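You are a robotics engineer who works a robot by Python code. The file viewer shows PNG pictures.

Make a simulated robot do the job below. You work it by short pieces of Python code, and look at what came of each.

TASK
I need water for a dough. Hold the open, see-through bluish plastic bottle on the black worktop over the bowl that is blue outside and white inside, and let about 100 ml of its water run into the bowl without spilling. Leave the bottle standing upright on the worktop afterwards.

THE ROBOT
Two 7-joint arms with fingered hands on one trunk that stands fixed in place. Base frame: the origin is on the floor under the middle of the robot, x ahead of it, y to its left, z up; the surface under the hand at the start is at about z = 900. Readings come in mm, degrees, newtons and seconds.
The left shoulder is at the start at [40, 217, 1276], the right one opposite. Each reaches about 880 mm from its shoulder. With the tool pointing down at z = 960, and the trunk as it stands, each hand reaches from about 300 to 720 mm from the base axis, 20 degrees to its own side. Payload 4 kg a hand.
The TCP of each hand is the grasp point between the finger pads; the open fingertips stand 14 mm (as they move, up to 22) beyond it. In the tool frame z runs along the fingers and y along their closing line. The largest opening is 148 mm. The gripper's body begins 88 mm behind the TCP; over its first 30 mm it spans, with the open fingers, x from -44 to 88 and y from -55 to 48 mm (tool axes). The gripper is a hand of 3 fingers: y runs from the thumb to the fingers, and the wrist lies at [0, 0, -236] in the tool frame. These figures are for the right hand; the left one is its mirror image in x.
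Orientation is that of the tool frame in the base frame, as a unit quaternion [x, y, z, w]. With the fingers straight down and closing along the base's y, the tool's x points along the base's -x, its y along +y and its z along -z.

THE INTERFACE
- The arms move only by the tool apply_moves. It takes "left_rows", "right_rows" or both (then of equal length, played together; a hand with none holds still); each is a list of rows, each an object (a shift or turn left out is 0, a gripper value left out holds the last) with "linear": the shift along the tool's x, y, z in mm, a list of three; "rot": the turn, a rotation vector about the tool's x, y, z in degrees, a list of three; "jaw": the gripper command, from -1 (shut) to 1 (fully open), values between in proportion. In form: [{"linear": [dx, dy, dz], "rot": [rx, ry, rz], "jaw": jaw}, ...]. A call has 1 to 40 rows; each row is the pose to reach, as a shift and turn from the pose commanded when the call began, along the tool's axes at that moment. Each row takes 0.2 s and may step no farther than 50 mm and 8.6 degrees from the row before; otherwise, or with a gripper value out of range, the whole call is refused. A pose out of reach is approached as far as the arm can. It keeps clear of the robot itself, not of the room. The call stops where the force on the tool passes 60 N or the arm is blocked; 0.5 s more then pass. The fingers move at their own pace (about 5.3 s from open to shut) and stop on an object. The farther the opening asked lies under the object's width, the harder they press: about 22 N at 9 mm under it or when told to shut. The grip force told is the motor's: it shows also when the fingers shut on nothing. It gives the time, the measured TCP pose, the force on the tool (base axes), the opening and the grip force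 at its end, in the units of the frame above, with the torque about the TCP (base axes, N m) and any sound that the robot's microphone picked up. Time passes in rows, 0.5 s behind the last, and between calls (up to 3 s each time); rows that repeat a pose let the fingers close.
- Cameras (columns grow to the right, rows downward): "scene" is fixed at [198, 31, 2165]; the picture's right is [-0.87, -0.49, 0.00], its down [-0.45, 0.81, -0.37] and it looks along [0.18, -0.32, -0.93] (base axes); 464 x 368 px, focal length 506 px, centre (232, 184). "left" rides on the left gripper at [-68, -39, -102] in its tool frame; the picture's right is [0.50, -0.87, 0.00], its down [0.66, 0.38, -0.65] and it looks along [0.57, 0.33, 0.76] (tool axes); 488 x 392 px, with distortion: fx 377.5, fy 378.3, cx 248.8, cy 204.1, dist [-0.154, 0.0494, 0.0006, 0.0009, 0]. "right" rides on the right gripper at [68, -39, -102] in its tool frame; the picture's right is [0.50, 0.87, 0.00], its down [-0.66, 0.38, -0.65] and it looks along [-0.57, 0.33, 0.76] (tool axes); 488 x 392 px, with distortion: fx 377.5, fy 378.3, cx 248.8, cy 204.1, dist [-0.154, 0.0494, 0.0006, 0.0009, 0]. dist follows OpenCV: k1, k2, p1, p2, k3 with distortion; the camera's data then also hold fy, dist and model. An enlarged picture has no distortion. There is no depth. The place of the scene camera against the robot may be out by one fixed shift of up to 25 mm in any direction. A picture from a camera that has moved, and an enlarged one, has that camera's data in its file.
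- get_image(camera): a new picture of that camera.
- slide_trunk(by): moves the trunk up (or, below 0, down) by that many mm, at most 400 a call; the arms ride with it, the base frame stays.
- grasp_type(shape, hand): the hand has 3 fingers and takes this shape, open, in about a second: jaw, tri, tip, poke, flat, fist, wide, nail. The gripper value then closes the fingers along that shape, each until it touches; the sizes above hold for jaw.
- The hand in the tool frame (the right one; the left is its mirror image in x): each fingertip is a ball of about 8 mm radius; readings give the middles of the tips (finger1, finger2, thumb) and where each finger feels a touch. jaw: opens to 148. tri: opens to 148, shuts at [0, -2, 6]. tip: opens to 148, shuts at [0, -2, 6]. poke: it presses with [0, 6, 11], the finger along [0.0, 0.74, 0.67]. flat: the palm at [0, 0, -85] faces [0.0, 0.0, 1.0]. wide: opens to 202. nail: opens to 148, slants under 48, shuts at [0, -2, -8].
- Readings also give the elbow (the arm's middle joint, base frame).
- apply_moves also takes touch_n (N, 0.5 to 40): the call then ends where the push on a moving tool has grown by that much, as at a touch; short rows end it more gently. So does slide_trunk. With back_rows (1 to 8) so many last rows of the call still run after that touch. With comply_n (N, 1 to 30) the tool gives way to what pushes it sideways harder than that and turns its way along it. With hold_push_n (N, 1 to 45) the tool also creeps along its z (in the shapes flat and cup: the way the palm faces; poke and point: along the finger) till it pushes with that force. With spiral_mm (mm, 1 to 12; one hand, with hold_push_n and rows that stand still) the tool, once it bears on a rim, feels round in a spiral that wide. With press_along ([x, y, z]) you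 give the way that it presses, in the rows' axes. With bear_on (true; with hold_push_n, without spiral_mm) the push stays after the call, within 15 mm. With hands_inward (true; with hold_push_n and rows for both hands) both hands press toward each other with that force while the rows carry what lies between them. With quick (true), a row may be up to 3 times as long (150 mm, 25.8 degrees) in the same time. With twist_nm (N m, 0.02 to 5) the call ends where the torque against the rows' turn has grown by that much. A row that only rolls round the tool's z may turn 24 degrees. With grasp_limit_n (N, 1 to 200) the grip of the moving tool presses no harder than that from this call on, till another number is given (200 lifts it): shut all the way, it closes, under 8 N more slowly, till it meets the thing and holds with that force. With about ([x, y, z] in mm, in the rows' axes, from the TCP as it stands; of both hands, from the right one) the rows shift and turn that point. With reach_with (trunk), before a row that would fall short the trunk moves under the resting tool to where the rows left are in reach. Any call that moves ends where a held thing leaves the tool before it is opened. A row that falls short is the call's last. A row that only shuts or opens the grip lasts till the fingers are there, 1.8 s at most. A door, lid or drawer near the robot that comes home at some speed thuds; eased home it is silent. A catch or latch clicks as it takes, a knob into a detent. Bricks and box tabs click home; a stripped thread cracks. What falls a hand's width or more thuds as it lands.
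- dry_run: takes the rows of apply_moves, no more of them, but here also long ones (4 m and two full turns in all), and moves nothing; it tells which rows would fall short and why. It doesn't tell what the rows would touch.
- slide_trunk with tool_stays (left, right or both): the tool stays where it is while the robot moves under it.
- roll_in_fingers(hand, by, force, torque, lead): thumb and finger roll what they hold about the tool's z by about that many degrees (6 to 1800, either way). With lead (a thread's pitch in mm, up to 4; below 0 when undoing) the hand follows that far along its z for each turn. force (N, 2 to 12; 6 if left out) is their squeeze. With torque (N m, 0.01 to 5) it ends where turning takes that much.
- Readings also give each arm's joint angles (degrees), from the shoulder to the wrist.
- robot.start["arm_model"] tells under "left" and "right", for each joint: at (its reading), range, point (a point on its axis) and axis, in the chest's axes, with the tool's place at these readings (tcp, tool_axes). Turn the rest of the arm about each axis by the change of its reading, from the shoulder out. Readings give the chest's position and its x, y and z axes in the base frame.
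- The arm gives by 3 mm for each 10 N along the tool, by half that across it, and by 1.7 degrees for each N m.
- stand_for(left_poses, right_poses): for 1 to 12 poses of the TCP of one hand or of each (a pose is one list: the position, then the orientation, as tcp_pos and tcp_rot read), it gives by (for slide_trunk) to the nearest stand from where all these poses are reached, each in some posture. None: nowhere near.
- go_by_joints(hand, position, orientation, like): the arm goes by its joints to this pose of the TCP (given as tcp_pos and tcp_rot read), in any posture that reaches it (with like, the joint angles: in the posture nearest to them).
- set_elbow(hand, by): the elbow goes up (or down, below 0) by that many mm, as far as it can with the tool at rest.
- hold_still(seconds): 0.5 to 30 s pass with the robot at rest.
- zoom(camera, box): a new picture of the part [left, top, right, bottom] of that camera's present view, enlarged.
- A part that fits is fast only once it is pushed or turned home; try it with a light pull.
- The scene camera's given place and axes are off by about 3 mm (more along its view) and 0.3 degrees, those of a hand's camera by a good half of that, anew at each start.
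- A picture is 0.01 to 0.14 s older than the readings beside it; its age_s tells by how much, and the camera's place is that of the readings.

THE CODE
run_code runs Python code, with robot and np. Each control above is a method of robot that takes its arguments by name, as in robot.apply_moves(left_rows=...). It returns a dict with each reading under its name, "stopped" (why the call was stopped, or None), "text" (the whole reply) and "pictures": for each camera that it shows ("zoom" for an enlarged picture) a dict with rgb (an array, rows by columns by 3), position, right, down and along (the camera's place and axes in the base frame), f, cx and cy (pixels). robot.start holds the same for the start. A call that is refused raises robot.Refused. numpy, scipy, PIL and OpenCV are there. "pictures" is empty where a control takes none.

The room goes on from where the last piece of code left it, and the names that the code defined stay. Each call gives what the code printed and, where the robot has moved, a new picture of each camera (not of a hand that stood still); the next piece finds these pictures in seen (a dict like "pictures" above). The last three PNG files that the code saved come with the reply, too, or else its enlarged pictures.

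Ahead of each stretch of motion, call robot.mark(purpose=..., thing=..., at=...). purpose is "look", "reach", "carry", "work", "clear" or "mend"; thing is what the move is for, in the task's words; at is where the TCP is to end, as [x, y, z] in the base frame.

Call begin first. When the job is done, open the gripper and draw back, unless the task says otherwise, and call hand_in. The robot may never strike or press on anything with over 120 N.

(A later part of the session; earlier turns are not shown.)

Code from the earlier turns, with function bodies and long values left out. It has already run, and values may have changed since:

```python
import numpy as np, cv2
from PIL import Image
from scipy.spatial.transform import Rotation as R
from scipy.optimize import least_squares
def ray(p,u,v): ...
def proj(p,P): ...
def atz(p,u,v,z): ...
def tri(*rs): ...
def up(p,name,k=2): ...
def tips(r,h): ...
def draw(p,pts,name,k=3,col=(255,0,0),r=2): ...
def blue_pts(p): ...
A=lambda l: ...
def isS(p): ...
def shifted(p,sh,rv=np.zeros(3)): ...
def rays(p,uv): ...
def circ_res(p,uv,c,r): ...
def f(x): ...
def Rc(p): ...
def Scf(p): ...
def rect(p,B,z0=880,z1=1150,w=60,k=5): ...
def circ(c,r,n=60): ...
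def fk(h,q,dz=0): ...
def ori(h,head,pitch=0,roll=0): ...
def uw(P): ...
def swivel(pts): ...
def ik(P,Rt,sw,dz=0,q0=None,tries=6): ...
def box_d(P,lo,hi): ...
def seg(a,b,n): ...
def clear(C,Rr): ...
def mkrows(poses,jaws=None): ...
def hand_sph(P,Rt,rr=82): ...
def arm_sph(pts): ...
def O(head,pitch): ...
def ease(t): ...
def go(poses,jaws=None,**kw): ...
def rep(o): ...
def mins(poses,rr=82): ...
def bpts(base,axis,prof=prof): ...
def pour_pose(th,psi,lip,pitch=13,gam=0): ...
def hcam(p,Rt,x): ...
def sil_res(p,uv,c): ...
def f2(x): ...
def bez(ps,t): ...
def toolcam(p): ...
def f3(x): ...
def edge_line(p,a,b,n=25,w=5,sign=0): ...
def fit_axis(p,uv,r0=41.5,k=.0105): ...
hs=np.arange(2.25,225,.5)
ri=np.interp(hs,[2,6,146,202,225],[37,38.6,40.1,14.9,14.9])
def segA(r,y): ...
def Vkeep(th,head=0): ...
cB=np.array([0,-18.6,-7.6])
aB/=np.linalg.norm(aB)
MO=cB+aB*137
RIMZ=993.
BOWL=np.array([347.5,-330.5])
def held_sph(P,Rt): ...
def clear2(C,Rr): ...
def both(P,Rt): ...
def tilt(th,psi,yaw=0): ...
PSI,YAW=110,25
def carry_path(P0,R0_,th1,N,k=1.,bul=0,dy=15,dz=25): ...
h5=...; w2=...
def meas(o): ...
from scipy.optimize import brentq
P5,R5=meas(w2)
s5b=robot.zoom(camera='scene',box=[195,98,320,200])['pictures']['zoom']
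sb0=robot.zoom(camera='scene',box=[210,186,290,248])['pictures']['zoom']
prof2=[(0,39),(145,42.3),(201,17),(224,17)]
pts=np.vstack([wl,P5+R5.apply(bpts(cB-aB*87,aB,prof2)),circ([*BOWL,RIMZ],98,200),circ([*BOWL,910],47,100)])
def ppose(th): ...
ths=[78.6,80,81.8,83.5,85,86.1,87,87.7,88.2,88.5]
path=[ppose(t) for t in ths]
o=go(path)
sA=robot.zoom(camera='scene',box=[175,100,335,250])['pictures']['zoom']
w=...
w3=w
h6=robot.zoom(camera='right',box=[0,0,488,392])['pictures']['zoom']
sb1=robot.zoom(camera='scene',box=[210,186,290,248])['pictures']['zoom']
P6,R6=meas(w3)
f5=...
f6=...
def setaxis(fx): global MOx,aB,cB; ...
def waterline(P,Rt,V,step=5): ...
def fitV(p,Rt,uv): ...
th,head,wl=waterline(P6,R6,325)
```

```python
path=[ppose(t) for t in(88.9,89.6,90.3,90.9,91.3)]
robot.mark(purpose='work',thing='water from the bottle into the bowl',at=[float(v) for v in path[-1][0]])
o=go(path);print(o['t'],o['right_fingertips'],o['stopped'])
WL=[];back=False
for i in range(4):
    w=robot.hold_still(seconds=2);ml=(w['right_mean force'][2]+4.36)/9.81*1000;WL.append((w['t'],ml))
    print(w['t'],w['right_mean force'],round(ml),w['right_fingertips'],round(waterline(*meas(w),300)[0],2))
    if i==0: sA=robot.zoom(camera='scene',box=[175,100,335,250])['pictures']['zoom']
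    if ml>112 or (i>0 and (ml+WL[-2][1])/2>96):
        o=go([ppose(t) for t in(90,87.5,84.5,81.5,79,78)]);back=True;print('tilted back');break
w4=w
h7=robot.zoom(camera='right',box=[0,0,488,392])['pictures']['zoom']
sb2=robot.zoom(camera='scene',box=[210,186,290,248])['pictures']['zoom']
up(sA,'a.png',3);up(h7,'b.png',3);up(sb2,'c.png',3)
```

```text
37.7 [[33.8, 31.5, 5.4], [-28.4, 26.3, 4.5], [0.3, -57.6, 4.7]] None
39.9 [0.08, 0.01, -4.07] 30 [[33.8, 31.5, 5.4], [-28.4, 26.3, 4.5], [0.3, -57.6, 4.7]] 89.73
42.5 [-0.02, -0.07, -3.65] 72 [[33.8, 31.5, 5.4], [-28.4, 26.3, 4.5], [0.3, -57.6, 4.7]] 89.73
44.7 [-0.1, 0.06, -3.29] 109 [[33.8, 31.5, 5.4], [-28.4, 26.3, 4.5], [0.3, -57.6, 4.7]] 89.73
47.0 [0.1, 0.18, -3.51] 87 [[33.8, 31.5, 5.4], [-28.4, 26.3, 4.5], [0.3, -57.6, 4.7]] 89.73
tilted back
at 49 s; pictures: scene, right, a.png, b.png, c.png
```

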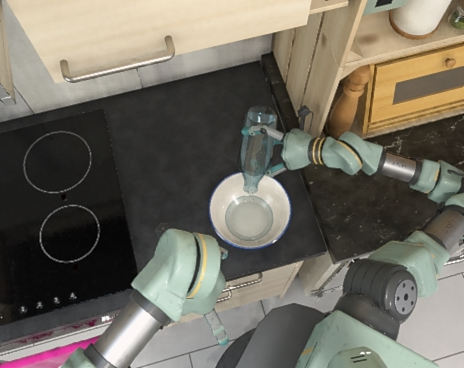

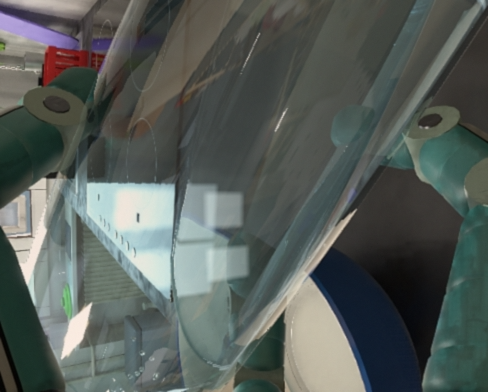

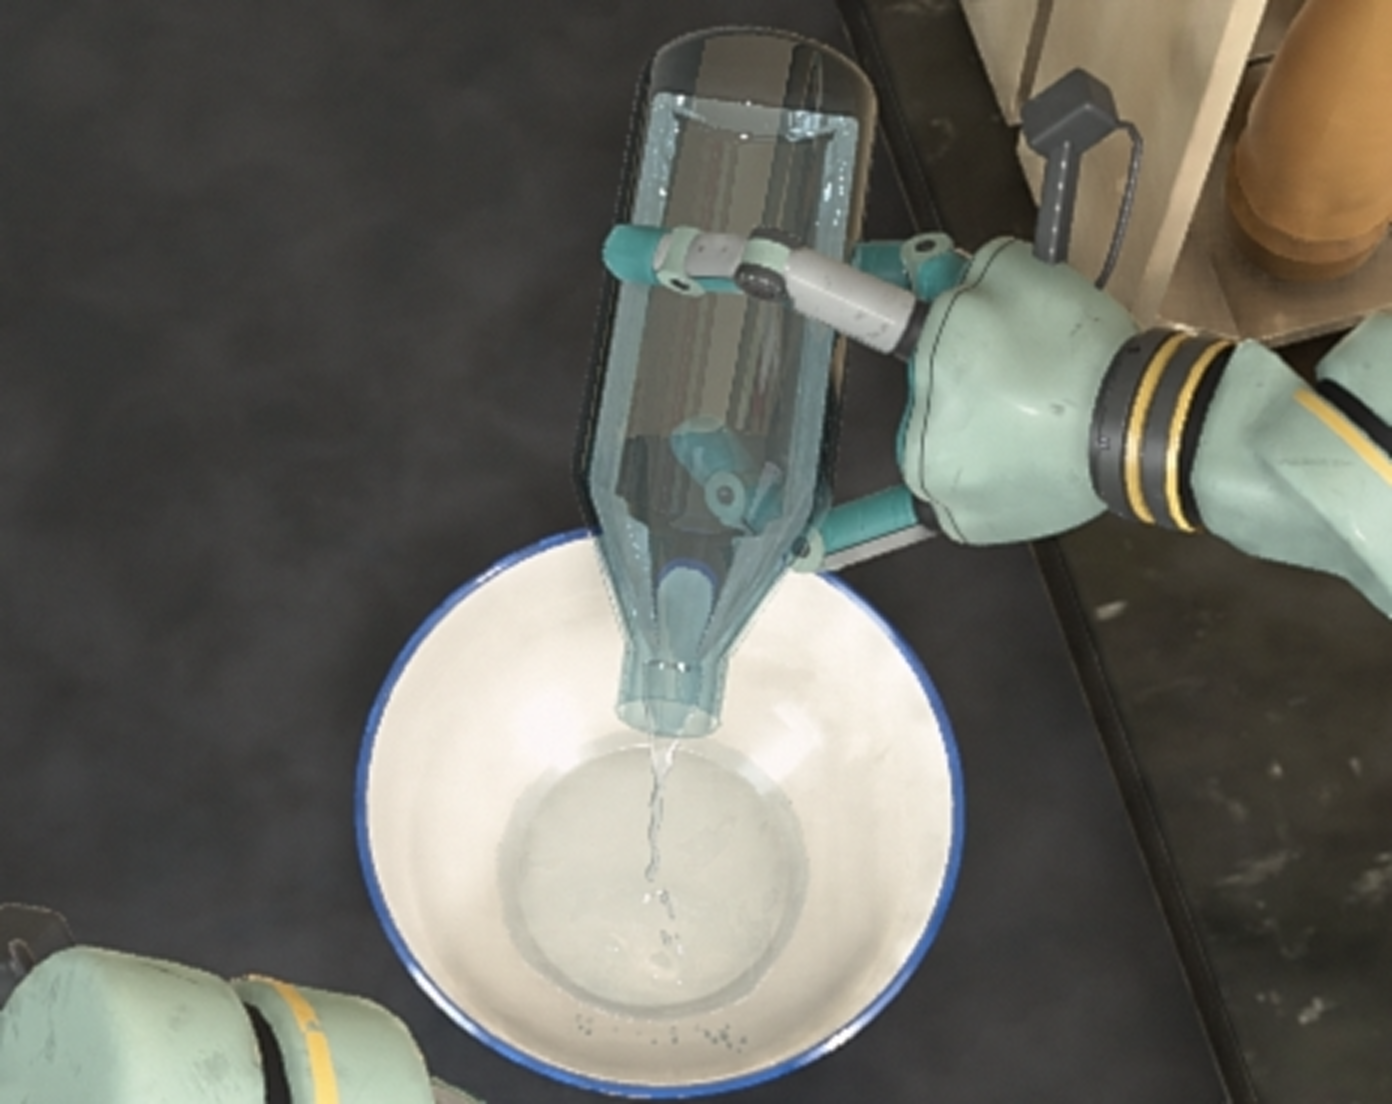

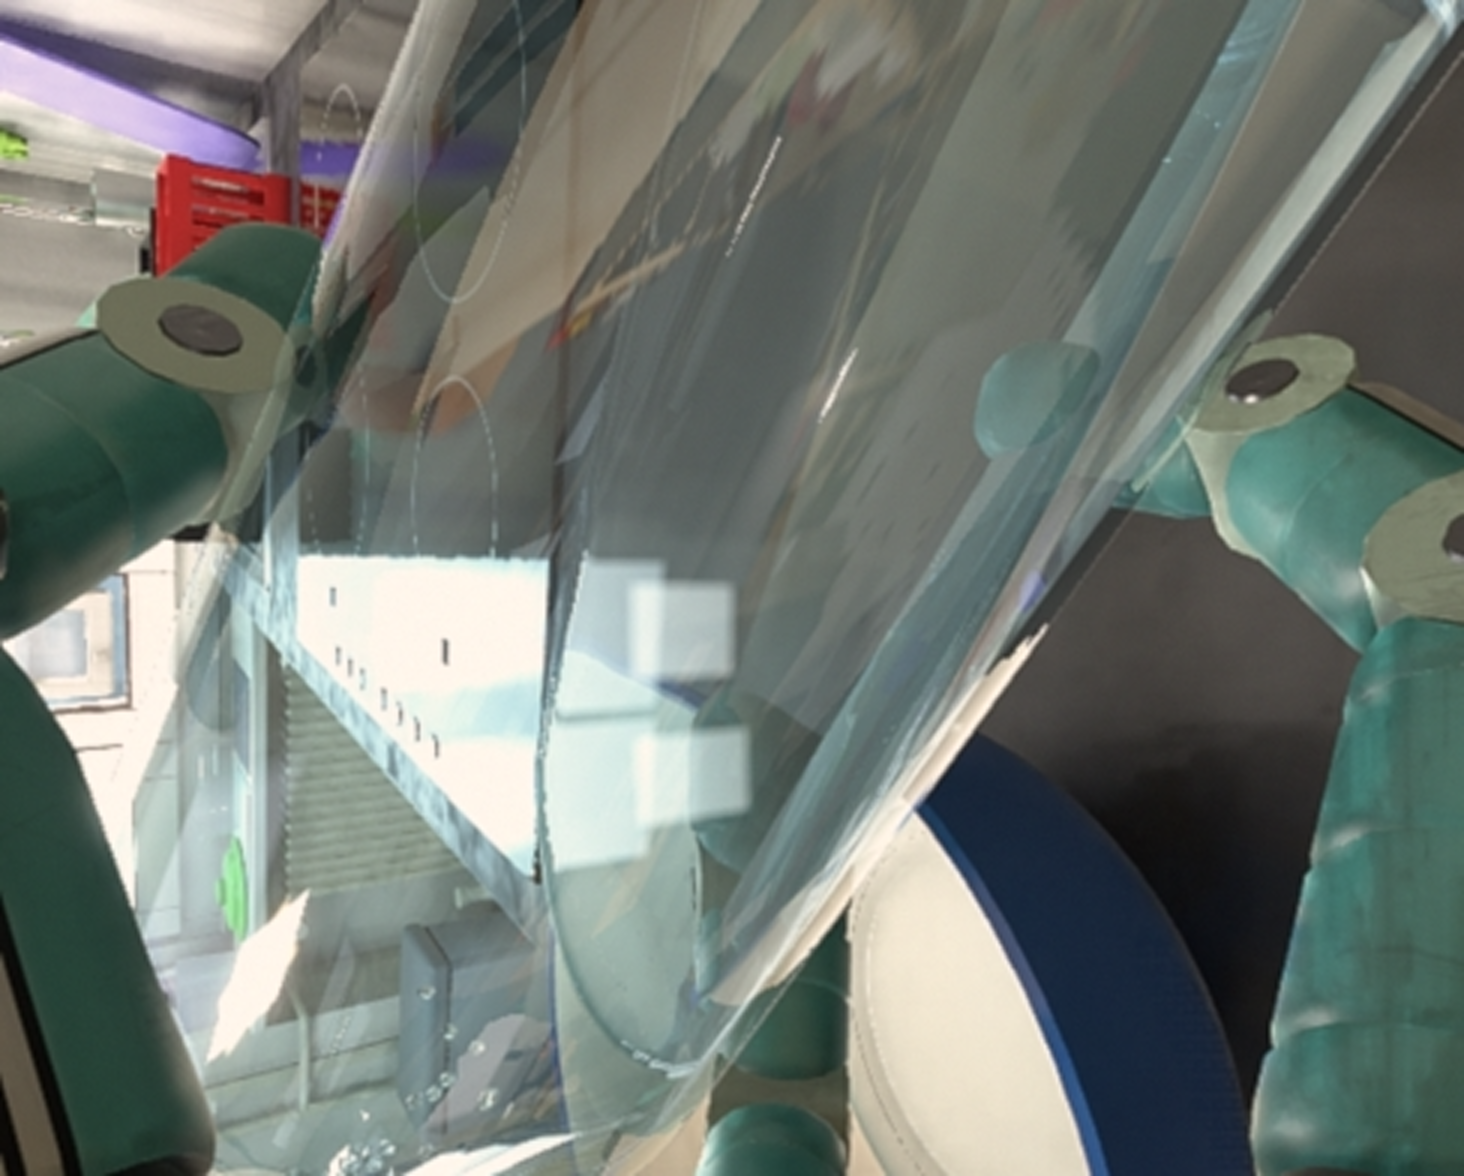

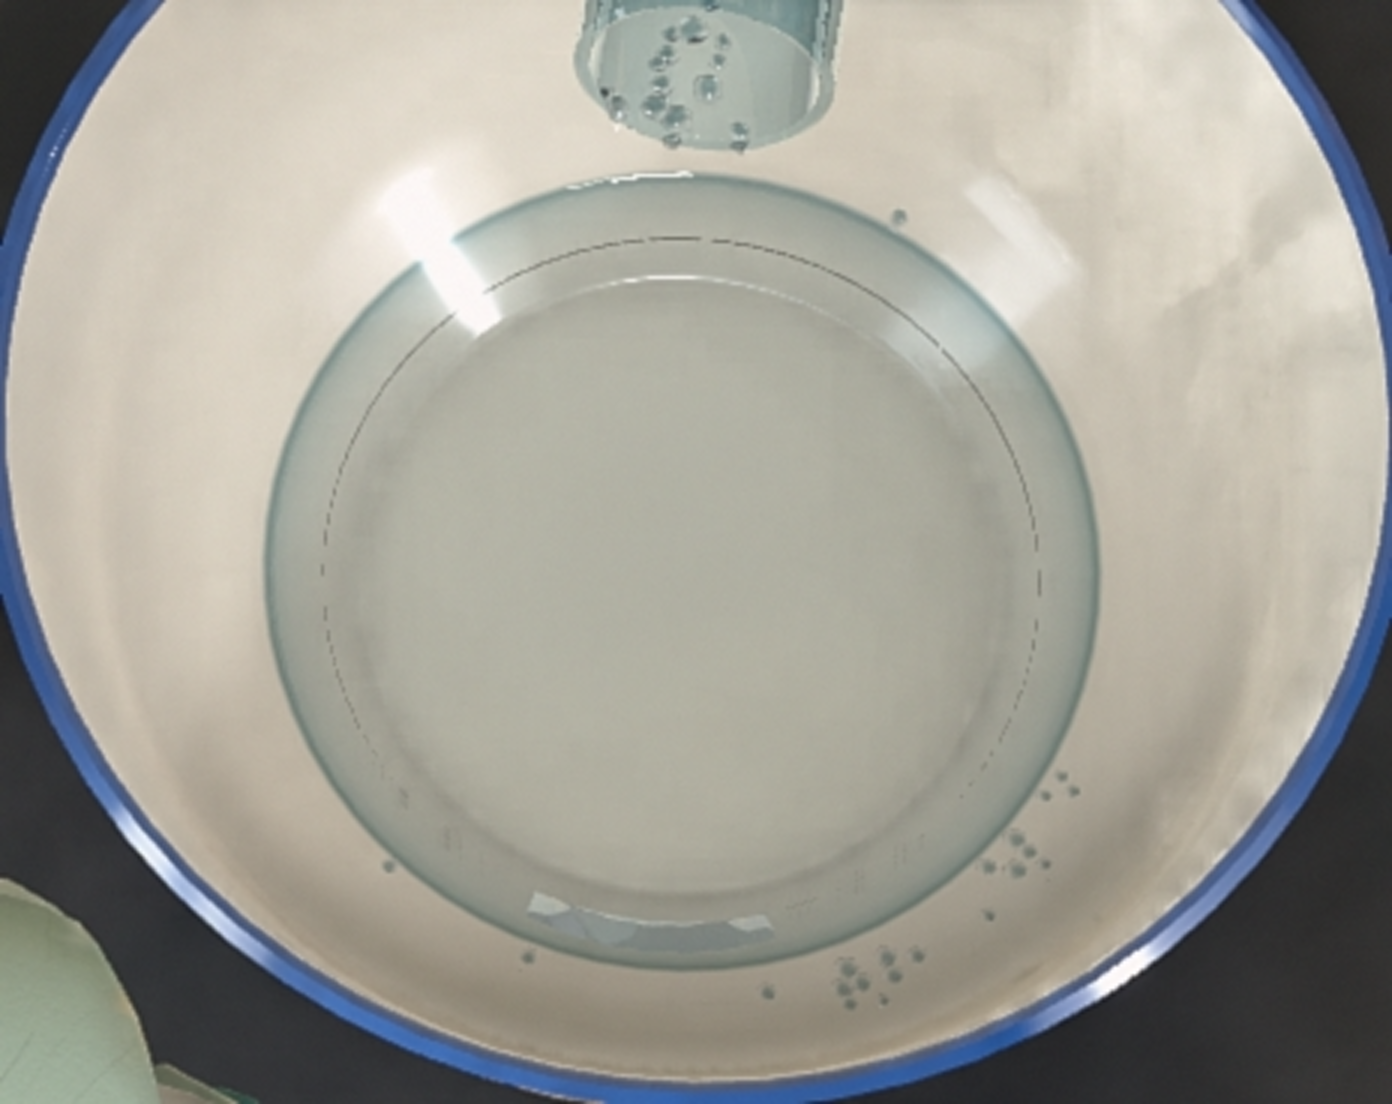

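```python
w5=robot.hold_still(seconds=4);rep(w5);print('by weight',(w5['right_mean force'][2]+4.36)/9.81*1000)
P7,R7=meas(w5)
print('bottle',fitV(h7,R7,A([(1300,0),(1200,200),(1100,410),(1010,590),(920,740),(640,320),(586,560),(556,700),(543,800),(560,940),(620,1045)])))
q=Scf(sb2)
bot=A([(360,590),(400,435),(480,342),(680,283),(880,345),(975,455),(1003,600),(940,775),(830,865),(690,900),(530,865),(410,755)])
wat=A([(265,570),(310,385),(455,238),(680,172),(905,238),(1040,370),(1100,580),(1040,775),(890,922),(690,971),(480,920),(330,785)])
def f(x): return np.r_[circ_res(q,bot,np.array([x[0],x[1],911]),x[2]),circ_res(q,wat,np.array([x[0],x[1],911+x[3]]),x[4])]
x=least_squares(f,[347,-330,47,10,60]).x;print(x,'bowl ml',np.pi*x[3]/3*(x[2]**2+x[2]*x[4]+x[4]**2)/1000)
draw(h7,waterline(P7,R7,252)[2],'b.png')
up(robot.zoom(camera='scene',box=[170,130,340,275])['pictures']['zoom'],'a.png',3)
```

```text
t: 52.8
right_tcp_pos: [403.5, -463.2, 1037.6]
right_tcp_rot: [0.62, -0.584, 0.309, -0.422]
right_contact_force: [0.4, 1.1, -3.2]
right_mean force: [0.08, 0.04, -3.55]
right_wrist_torque: [0.06, 0.05, -0.01]
right_grip_width: 80.6
right_grasp_force: 22.4
right_shape: jaw
right_fingertips: [[33.8, 31.5, 5.4], [-28.4, 26.3, 4.5], [0.3, -57.6, 4.7]]
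right_touch: [[33.8, 26.2, 5.3], [-28.8, 21.2, 0.5], [0.0, -54.0, 1.4]]
right_joint angles: [-48.4, 56.6, 42.2, 127.9, -127.0, 36.6, 1.9]
right_elbow: [-83.5, -532.2, 1136.9]
trunk travel left (down, up): [-446.0, 60.0]
chest position: [3.9, -3.0, 1274.5]
chest axes: [[1.0, 0.0, -0.0028], [0.0, 1.0, 0.0026], [0.0028, -0.0026, 1.0]]
err [ 1.6 -1.2 -1.9] [0.13, 0.07, -0.14]
by weight 82.56880733944959
bottle (np.float64(254.0), np.float64(2.692637332388852), (np.float64(76.35210145884271), -29.984119987278067))
[ 347.  -330.4   47.6    9.5   60.9] bowl ml 88.5889124026413
at 53 s; pictures: scene, b.png, a.png
```

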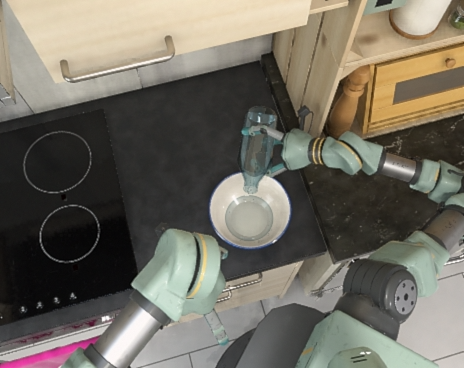

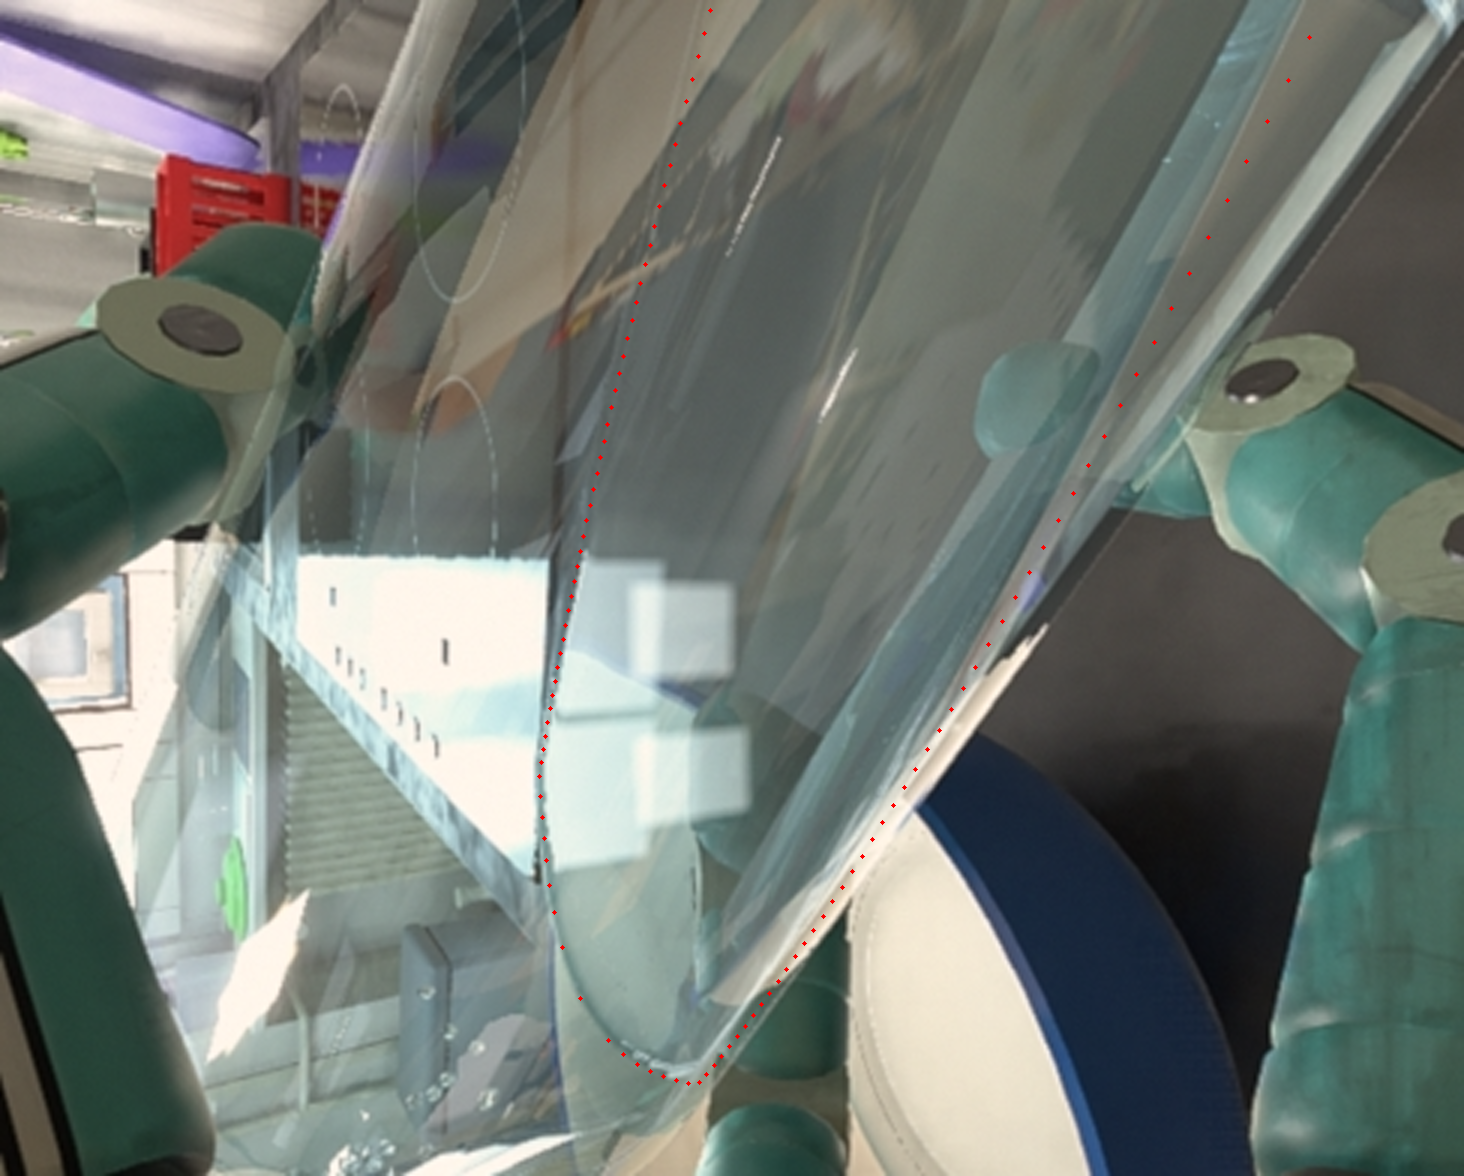

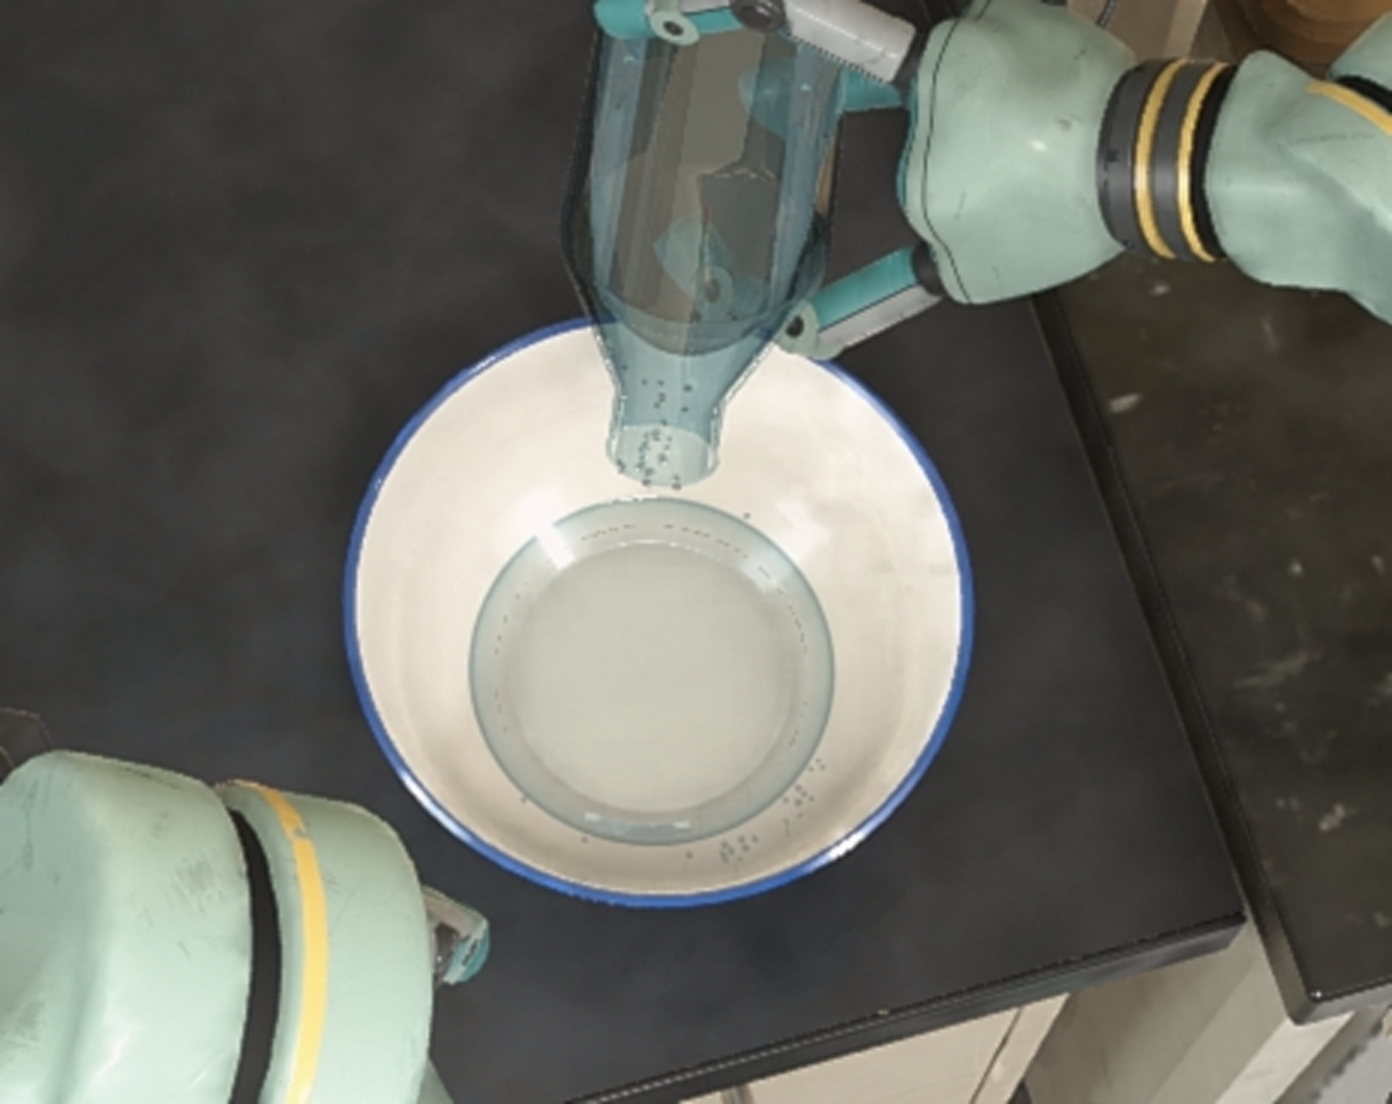

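```python
s7b=robot.zoom(camera='scene',box=[195,98,320,200])['pictures']['zoom']
def crop(p,b,k=8):
    return cv2.resize(p['rgb'][b[1]:b[3],b[0]:b[2]],None,fx=k,fy=k,interpolation=cv2.INTER_CUBIC)
Image.fromarray(np.hstack([crop(s5b,[160,250,260,355]),crop(s7b,[165,250,265,355])])).save('a.png')
Image.fromarray(np.hstack([crop(s5b,[180,15,310,110],6),crop(s7b,[180,15,310,110],6)])).save('b.png')
draw(Scf(s7b),np.vstack([waterline(P7,R7,254)[2],P7+R7.apply(bpts(cB-aB*87,aB,prof2))]),'c.png')
```

```text
at 53 s; pictures: a.png, b.png, c.png
```

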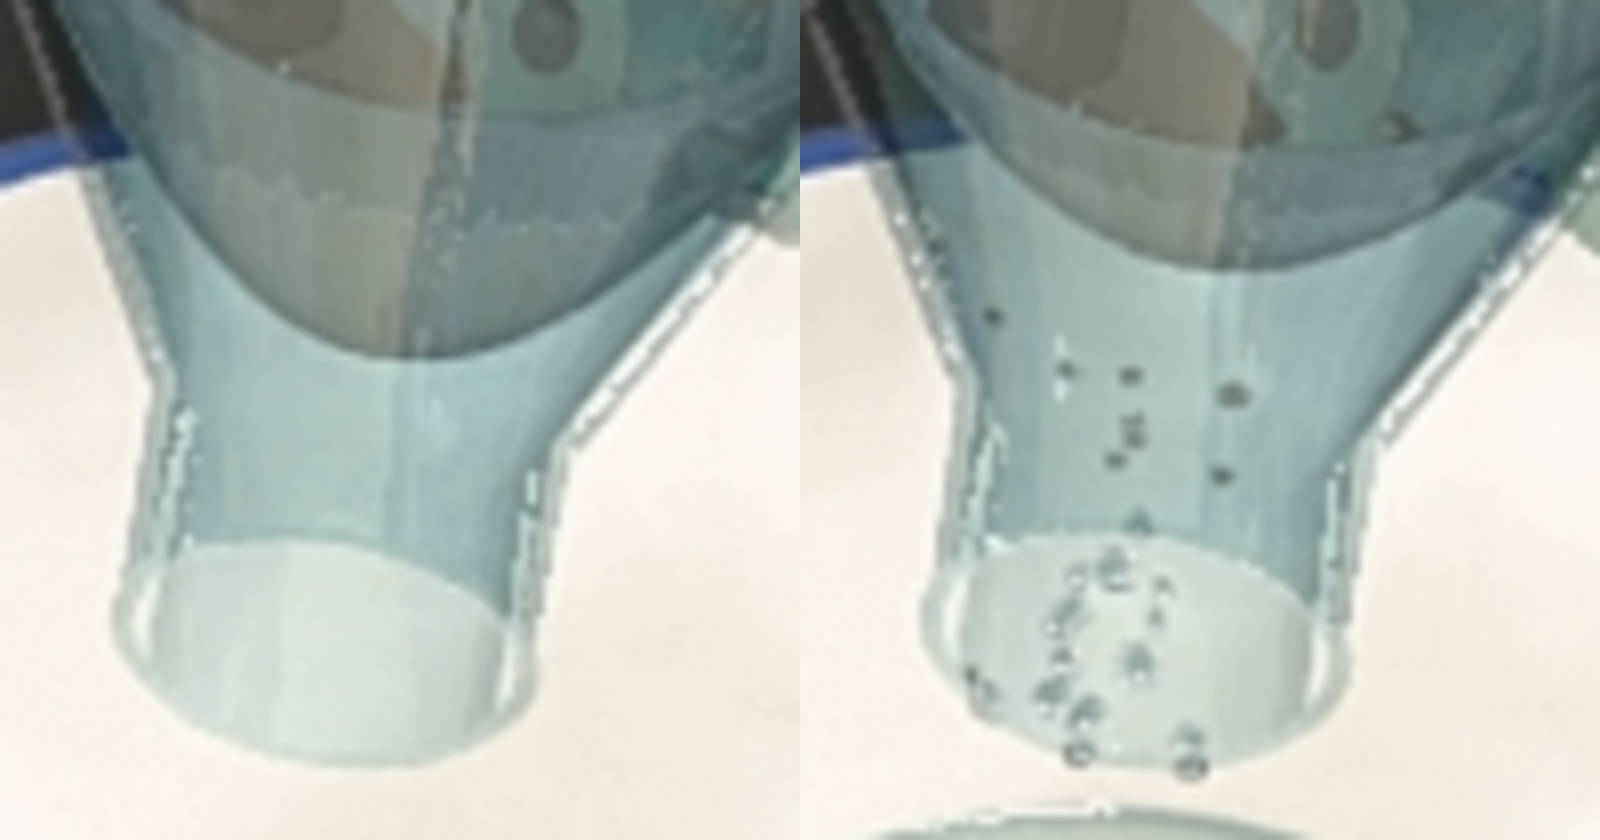

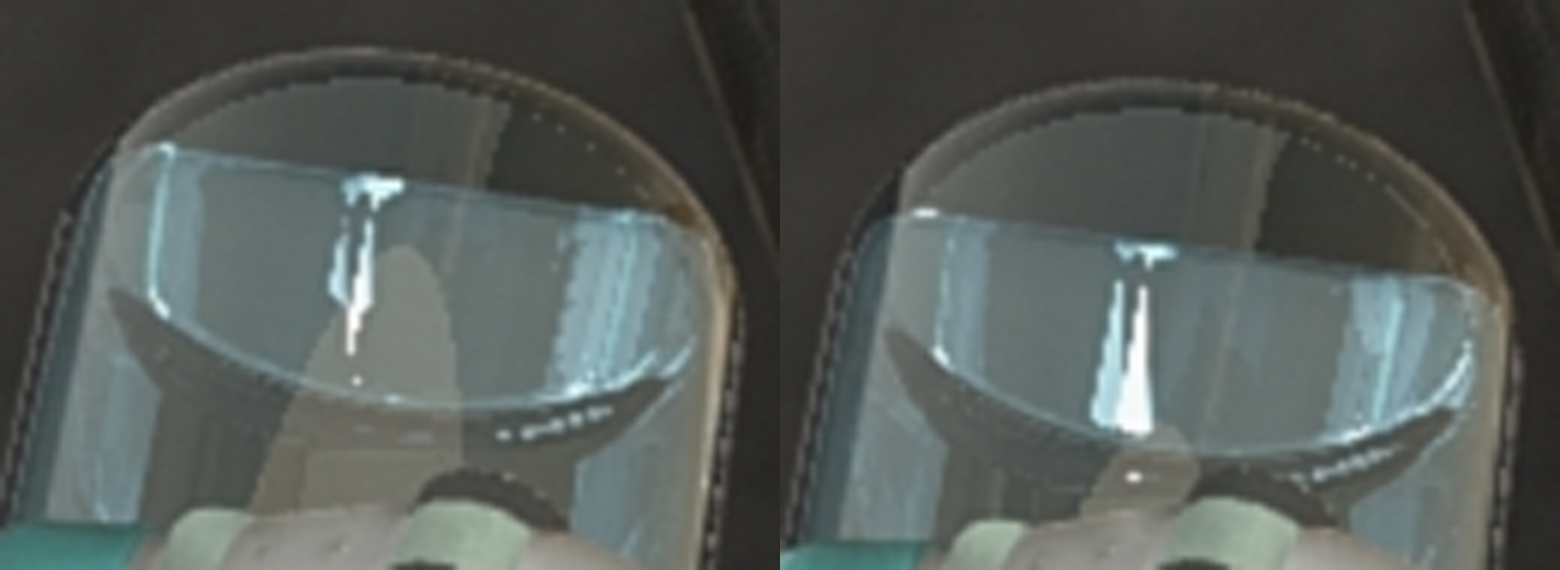

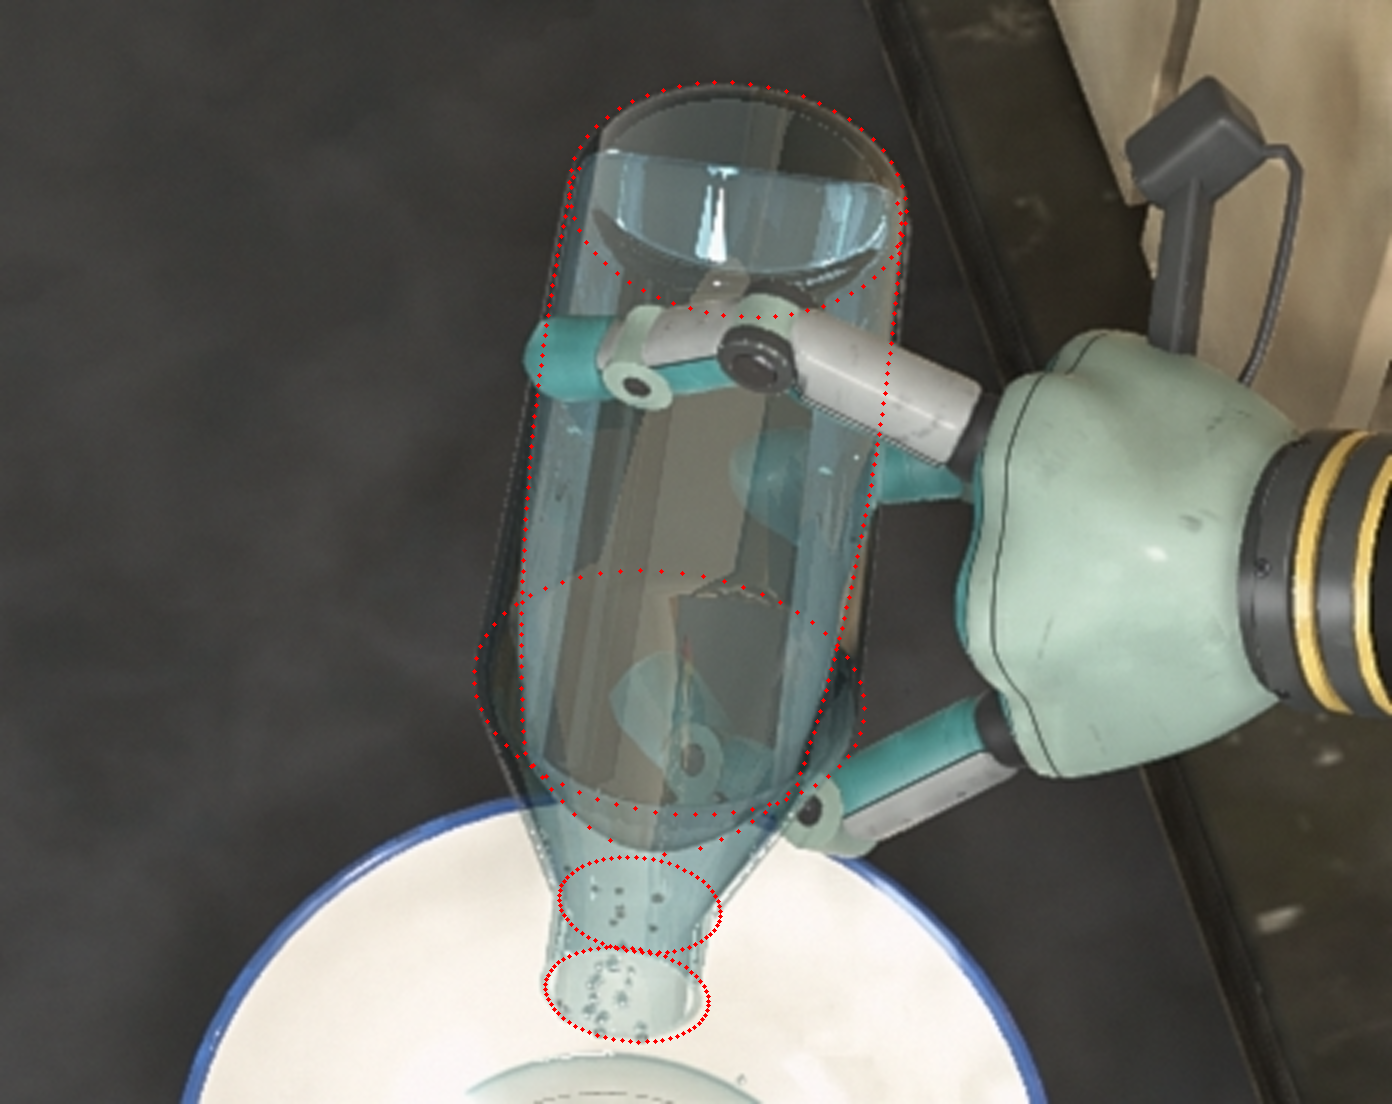

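```python
def feats(p,P,Rt,V):
    q=Scf(p);wl=waterline(P,Rt,V,1)[2];uv=proj(q,wl)
    mo=proj(q,P+Rt.apply(bpts(cB-aB*87,aB,[(224,17)])));ba=proj(q,P+Rt.apply(bpts(cB-aB*87,aB,[(0,39)])))
    n=len(uv)//2
    return mo[:,1].max()-uv[:,1].max(),(uv[n-1,1]+uv[-1,1])/2-ba[:,1].min()
setaxis(f5);print('before obs 51.3 22.2',[(V,np.round(feats(s5b,P5,R5,V),2).tolist()) for V in(320,330,340,350,360)])
setaxis(f6);print('after obs 62.3 27.5',[(V,np.round(feats(s7b,P7,R7,V),2).tolist()) for V in(225,235,245,255,265)])
# bowl level by subpixel edges
from scipy.ndimage import map_coordinates
def ring(p,c,z,r0,r1,mode):
    q=Scf(p);g=cv2.GaussianBlur(p['rgb'][...,0].astype(np.float32),(0,0),.8);out=[]
    rs=np.arange(r0,r1,.05)
    for t in np.radians(np.arange(0,360,4)):
        v=0
        for dt in(-.02,0,.02):
            uv=proj(q,np.stack([c[0]+rs*np.cos(t+dt),c[1]+rs*np.sin(t+dt),z+0*rs],1))-.5;v=v+map_coordinates(g,[uv[:,1],uv[:,0]],order=1)
        i=np.argmax(np.gradient(v)) if mode=='edge' else np.argmax(np.abs(v-np.linspace(v[0],v[-1],len(v))))
        out.append([c[0]+rs[i]*np.cos(t),c[1]+rs[i]*np.sin(t)])
    out=np.array(out);r_=least_squares(lambda x:np.linalg.norm(out-x[:2],axis=1)-x[2],[*c,r0],loss='soft_l1',f_scale=.1);return r_.x
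b0=ring(sb0,x[:2],911,44,51,'line');b1=ring(sb2,x[:2]+[1,-2.7],911,58,65,'edge');print(b0.round(2).tolist(),b1.round(2).tolist())
cam=Scf(sb0)['position'];v=b0[:2]-cam[:2];dd=(b1[:2]-b0[:2])@v/(v@v);dep=(cam[2]-911)*dd/(1+dd);rw=b1[2]/(1+dd)
print(dep,rw,np.pi*dep/3*(b0[2]**2+b0[2]*rw+rw**2)/1000)
```

```text
before obs 51.3 22.2 [(320, [54.17, 29.32]), (330, [53.06, 28.53]), (340, [52.05, 27.74]), (350, [51.05, 26.96]), (360, [49.95, 26.18])]
after obs 62.3 27.5 [(225, [65.68, 35.68]), (235, [64.54, 34.78]), (245, [63.48, 33.89]), (255, [62.47, 33.01]), (265, [61.39, 32.14])]
[346.77, -329.41, 47.32] [348.33, -333.35, 61.51]
13.222065291112315 60.847730592537445 122.14651415928815
at 53 s; pictures: none, as the robot has not moved
```

```python
ths=[78.8,80.6,83,85.4,87.5,89.1,90.3,91.1,91.6,91.85]+[91.85]*7+[91.2,89.5,87,84,81.2,79,78]
path=[ppose(t) for t in ths]
robot.mark(purpose='work',thing='water from the bottle into the bowl',at=[float(v) for v in path[-1][0]])
o=go(path);rep(o)
w6=robot.hold_still(seconds=3);print(w6['right_mean force'],'by weight',(w6['right_mean force'][2]+4.36)/9.81*1000)
P8,R8=meas(w6)
s8b=robot.zoom(camera='scene',box=[195,98,320,200])['pictures']['zoom']
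sb3=robot.zoom(camera='scene',box=[210,186,290,248])['pictures']['zoom']
h8=robot.zoom(camera='right',box=[0,0,488,392])['pictures']['zoom']
Image.fromarray(np.hstack([crop(s7b,[165,250,265,355]),crop(s8b,[165,250,265,355])])).save('a.png')
print([(V,np.round(feats(s8b,P8,R8,V),2).tolist()) for V in(225,235,245,255,265)],ring(sb3,x[:2]+[1,-2.7],911,58,67,'edge').round(2).tolist())
draw(h8,waterline(P8,R8,246)[2],'b.png');up(sb3,'c.png',3)
```

```text
t: 58.0
right_tcp_pos: [403.1, -464.2, 1037.3]
right_tcp_rot: [0.621, -0.584, 0.31, -0.422]
right_contact_force: [-0.1, 0.5, -3.5]
right_wrist_torque: [0.13, 0.03, -0.01]
right_grip_width: 80.6
right_grasp_force: 22.5
right_shape: jaw
right_fingertips: [[33.8, 31.5, 5.4], [-28.4, 26.3, 4.5], [0.3, -57.6, 4.7]]
right_touch: [[33.1, 26.2, 4.4], [-28.9, 22.2, 1.5], [0.0, -53.0, 1.3]]
right_joint angles: [-48.9, 56.8, 42.5, 127.7, -126.8, 36.1, 2.0]
right_elbow: [-80.4, -530.4, 1140.3]
right joints allow a turn about the tool's z of: [240.0, -200.0]
trunk travel left (down, up): [-446.0, 60.0]
chest position: [3.9, -3.0, 1274.5]
chest axes: [[1.0, 0.0, -0.0028], [0.0, 1.0, 0.0026], [0.0028, -0.0026, 1.0]]
err [ 1.2 -2.2 -2.2] [0.02, 0.03, -0.13]
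[-0.04, 0.08, -3.32] by weight 106.01427115188588
[(225, [65.53, 35.7]), (235, [64.49, 34.8]), (245, [63.38, 33.91]), (255, [62.43, 33.03]), (265, [61.31, 32.16])] [348.38, -333.55, 62.47]
at 61 s; pictures: scene, a.png, b.png, c.png
```

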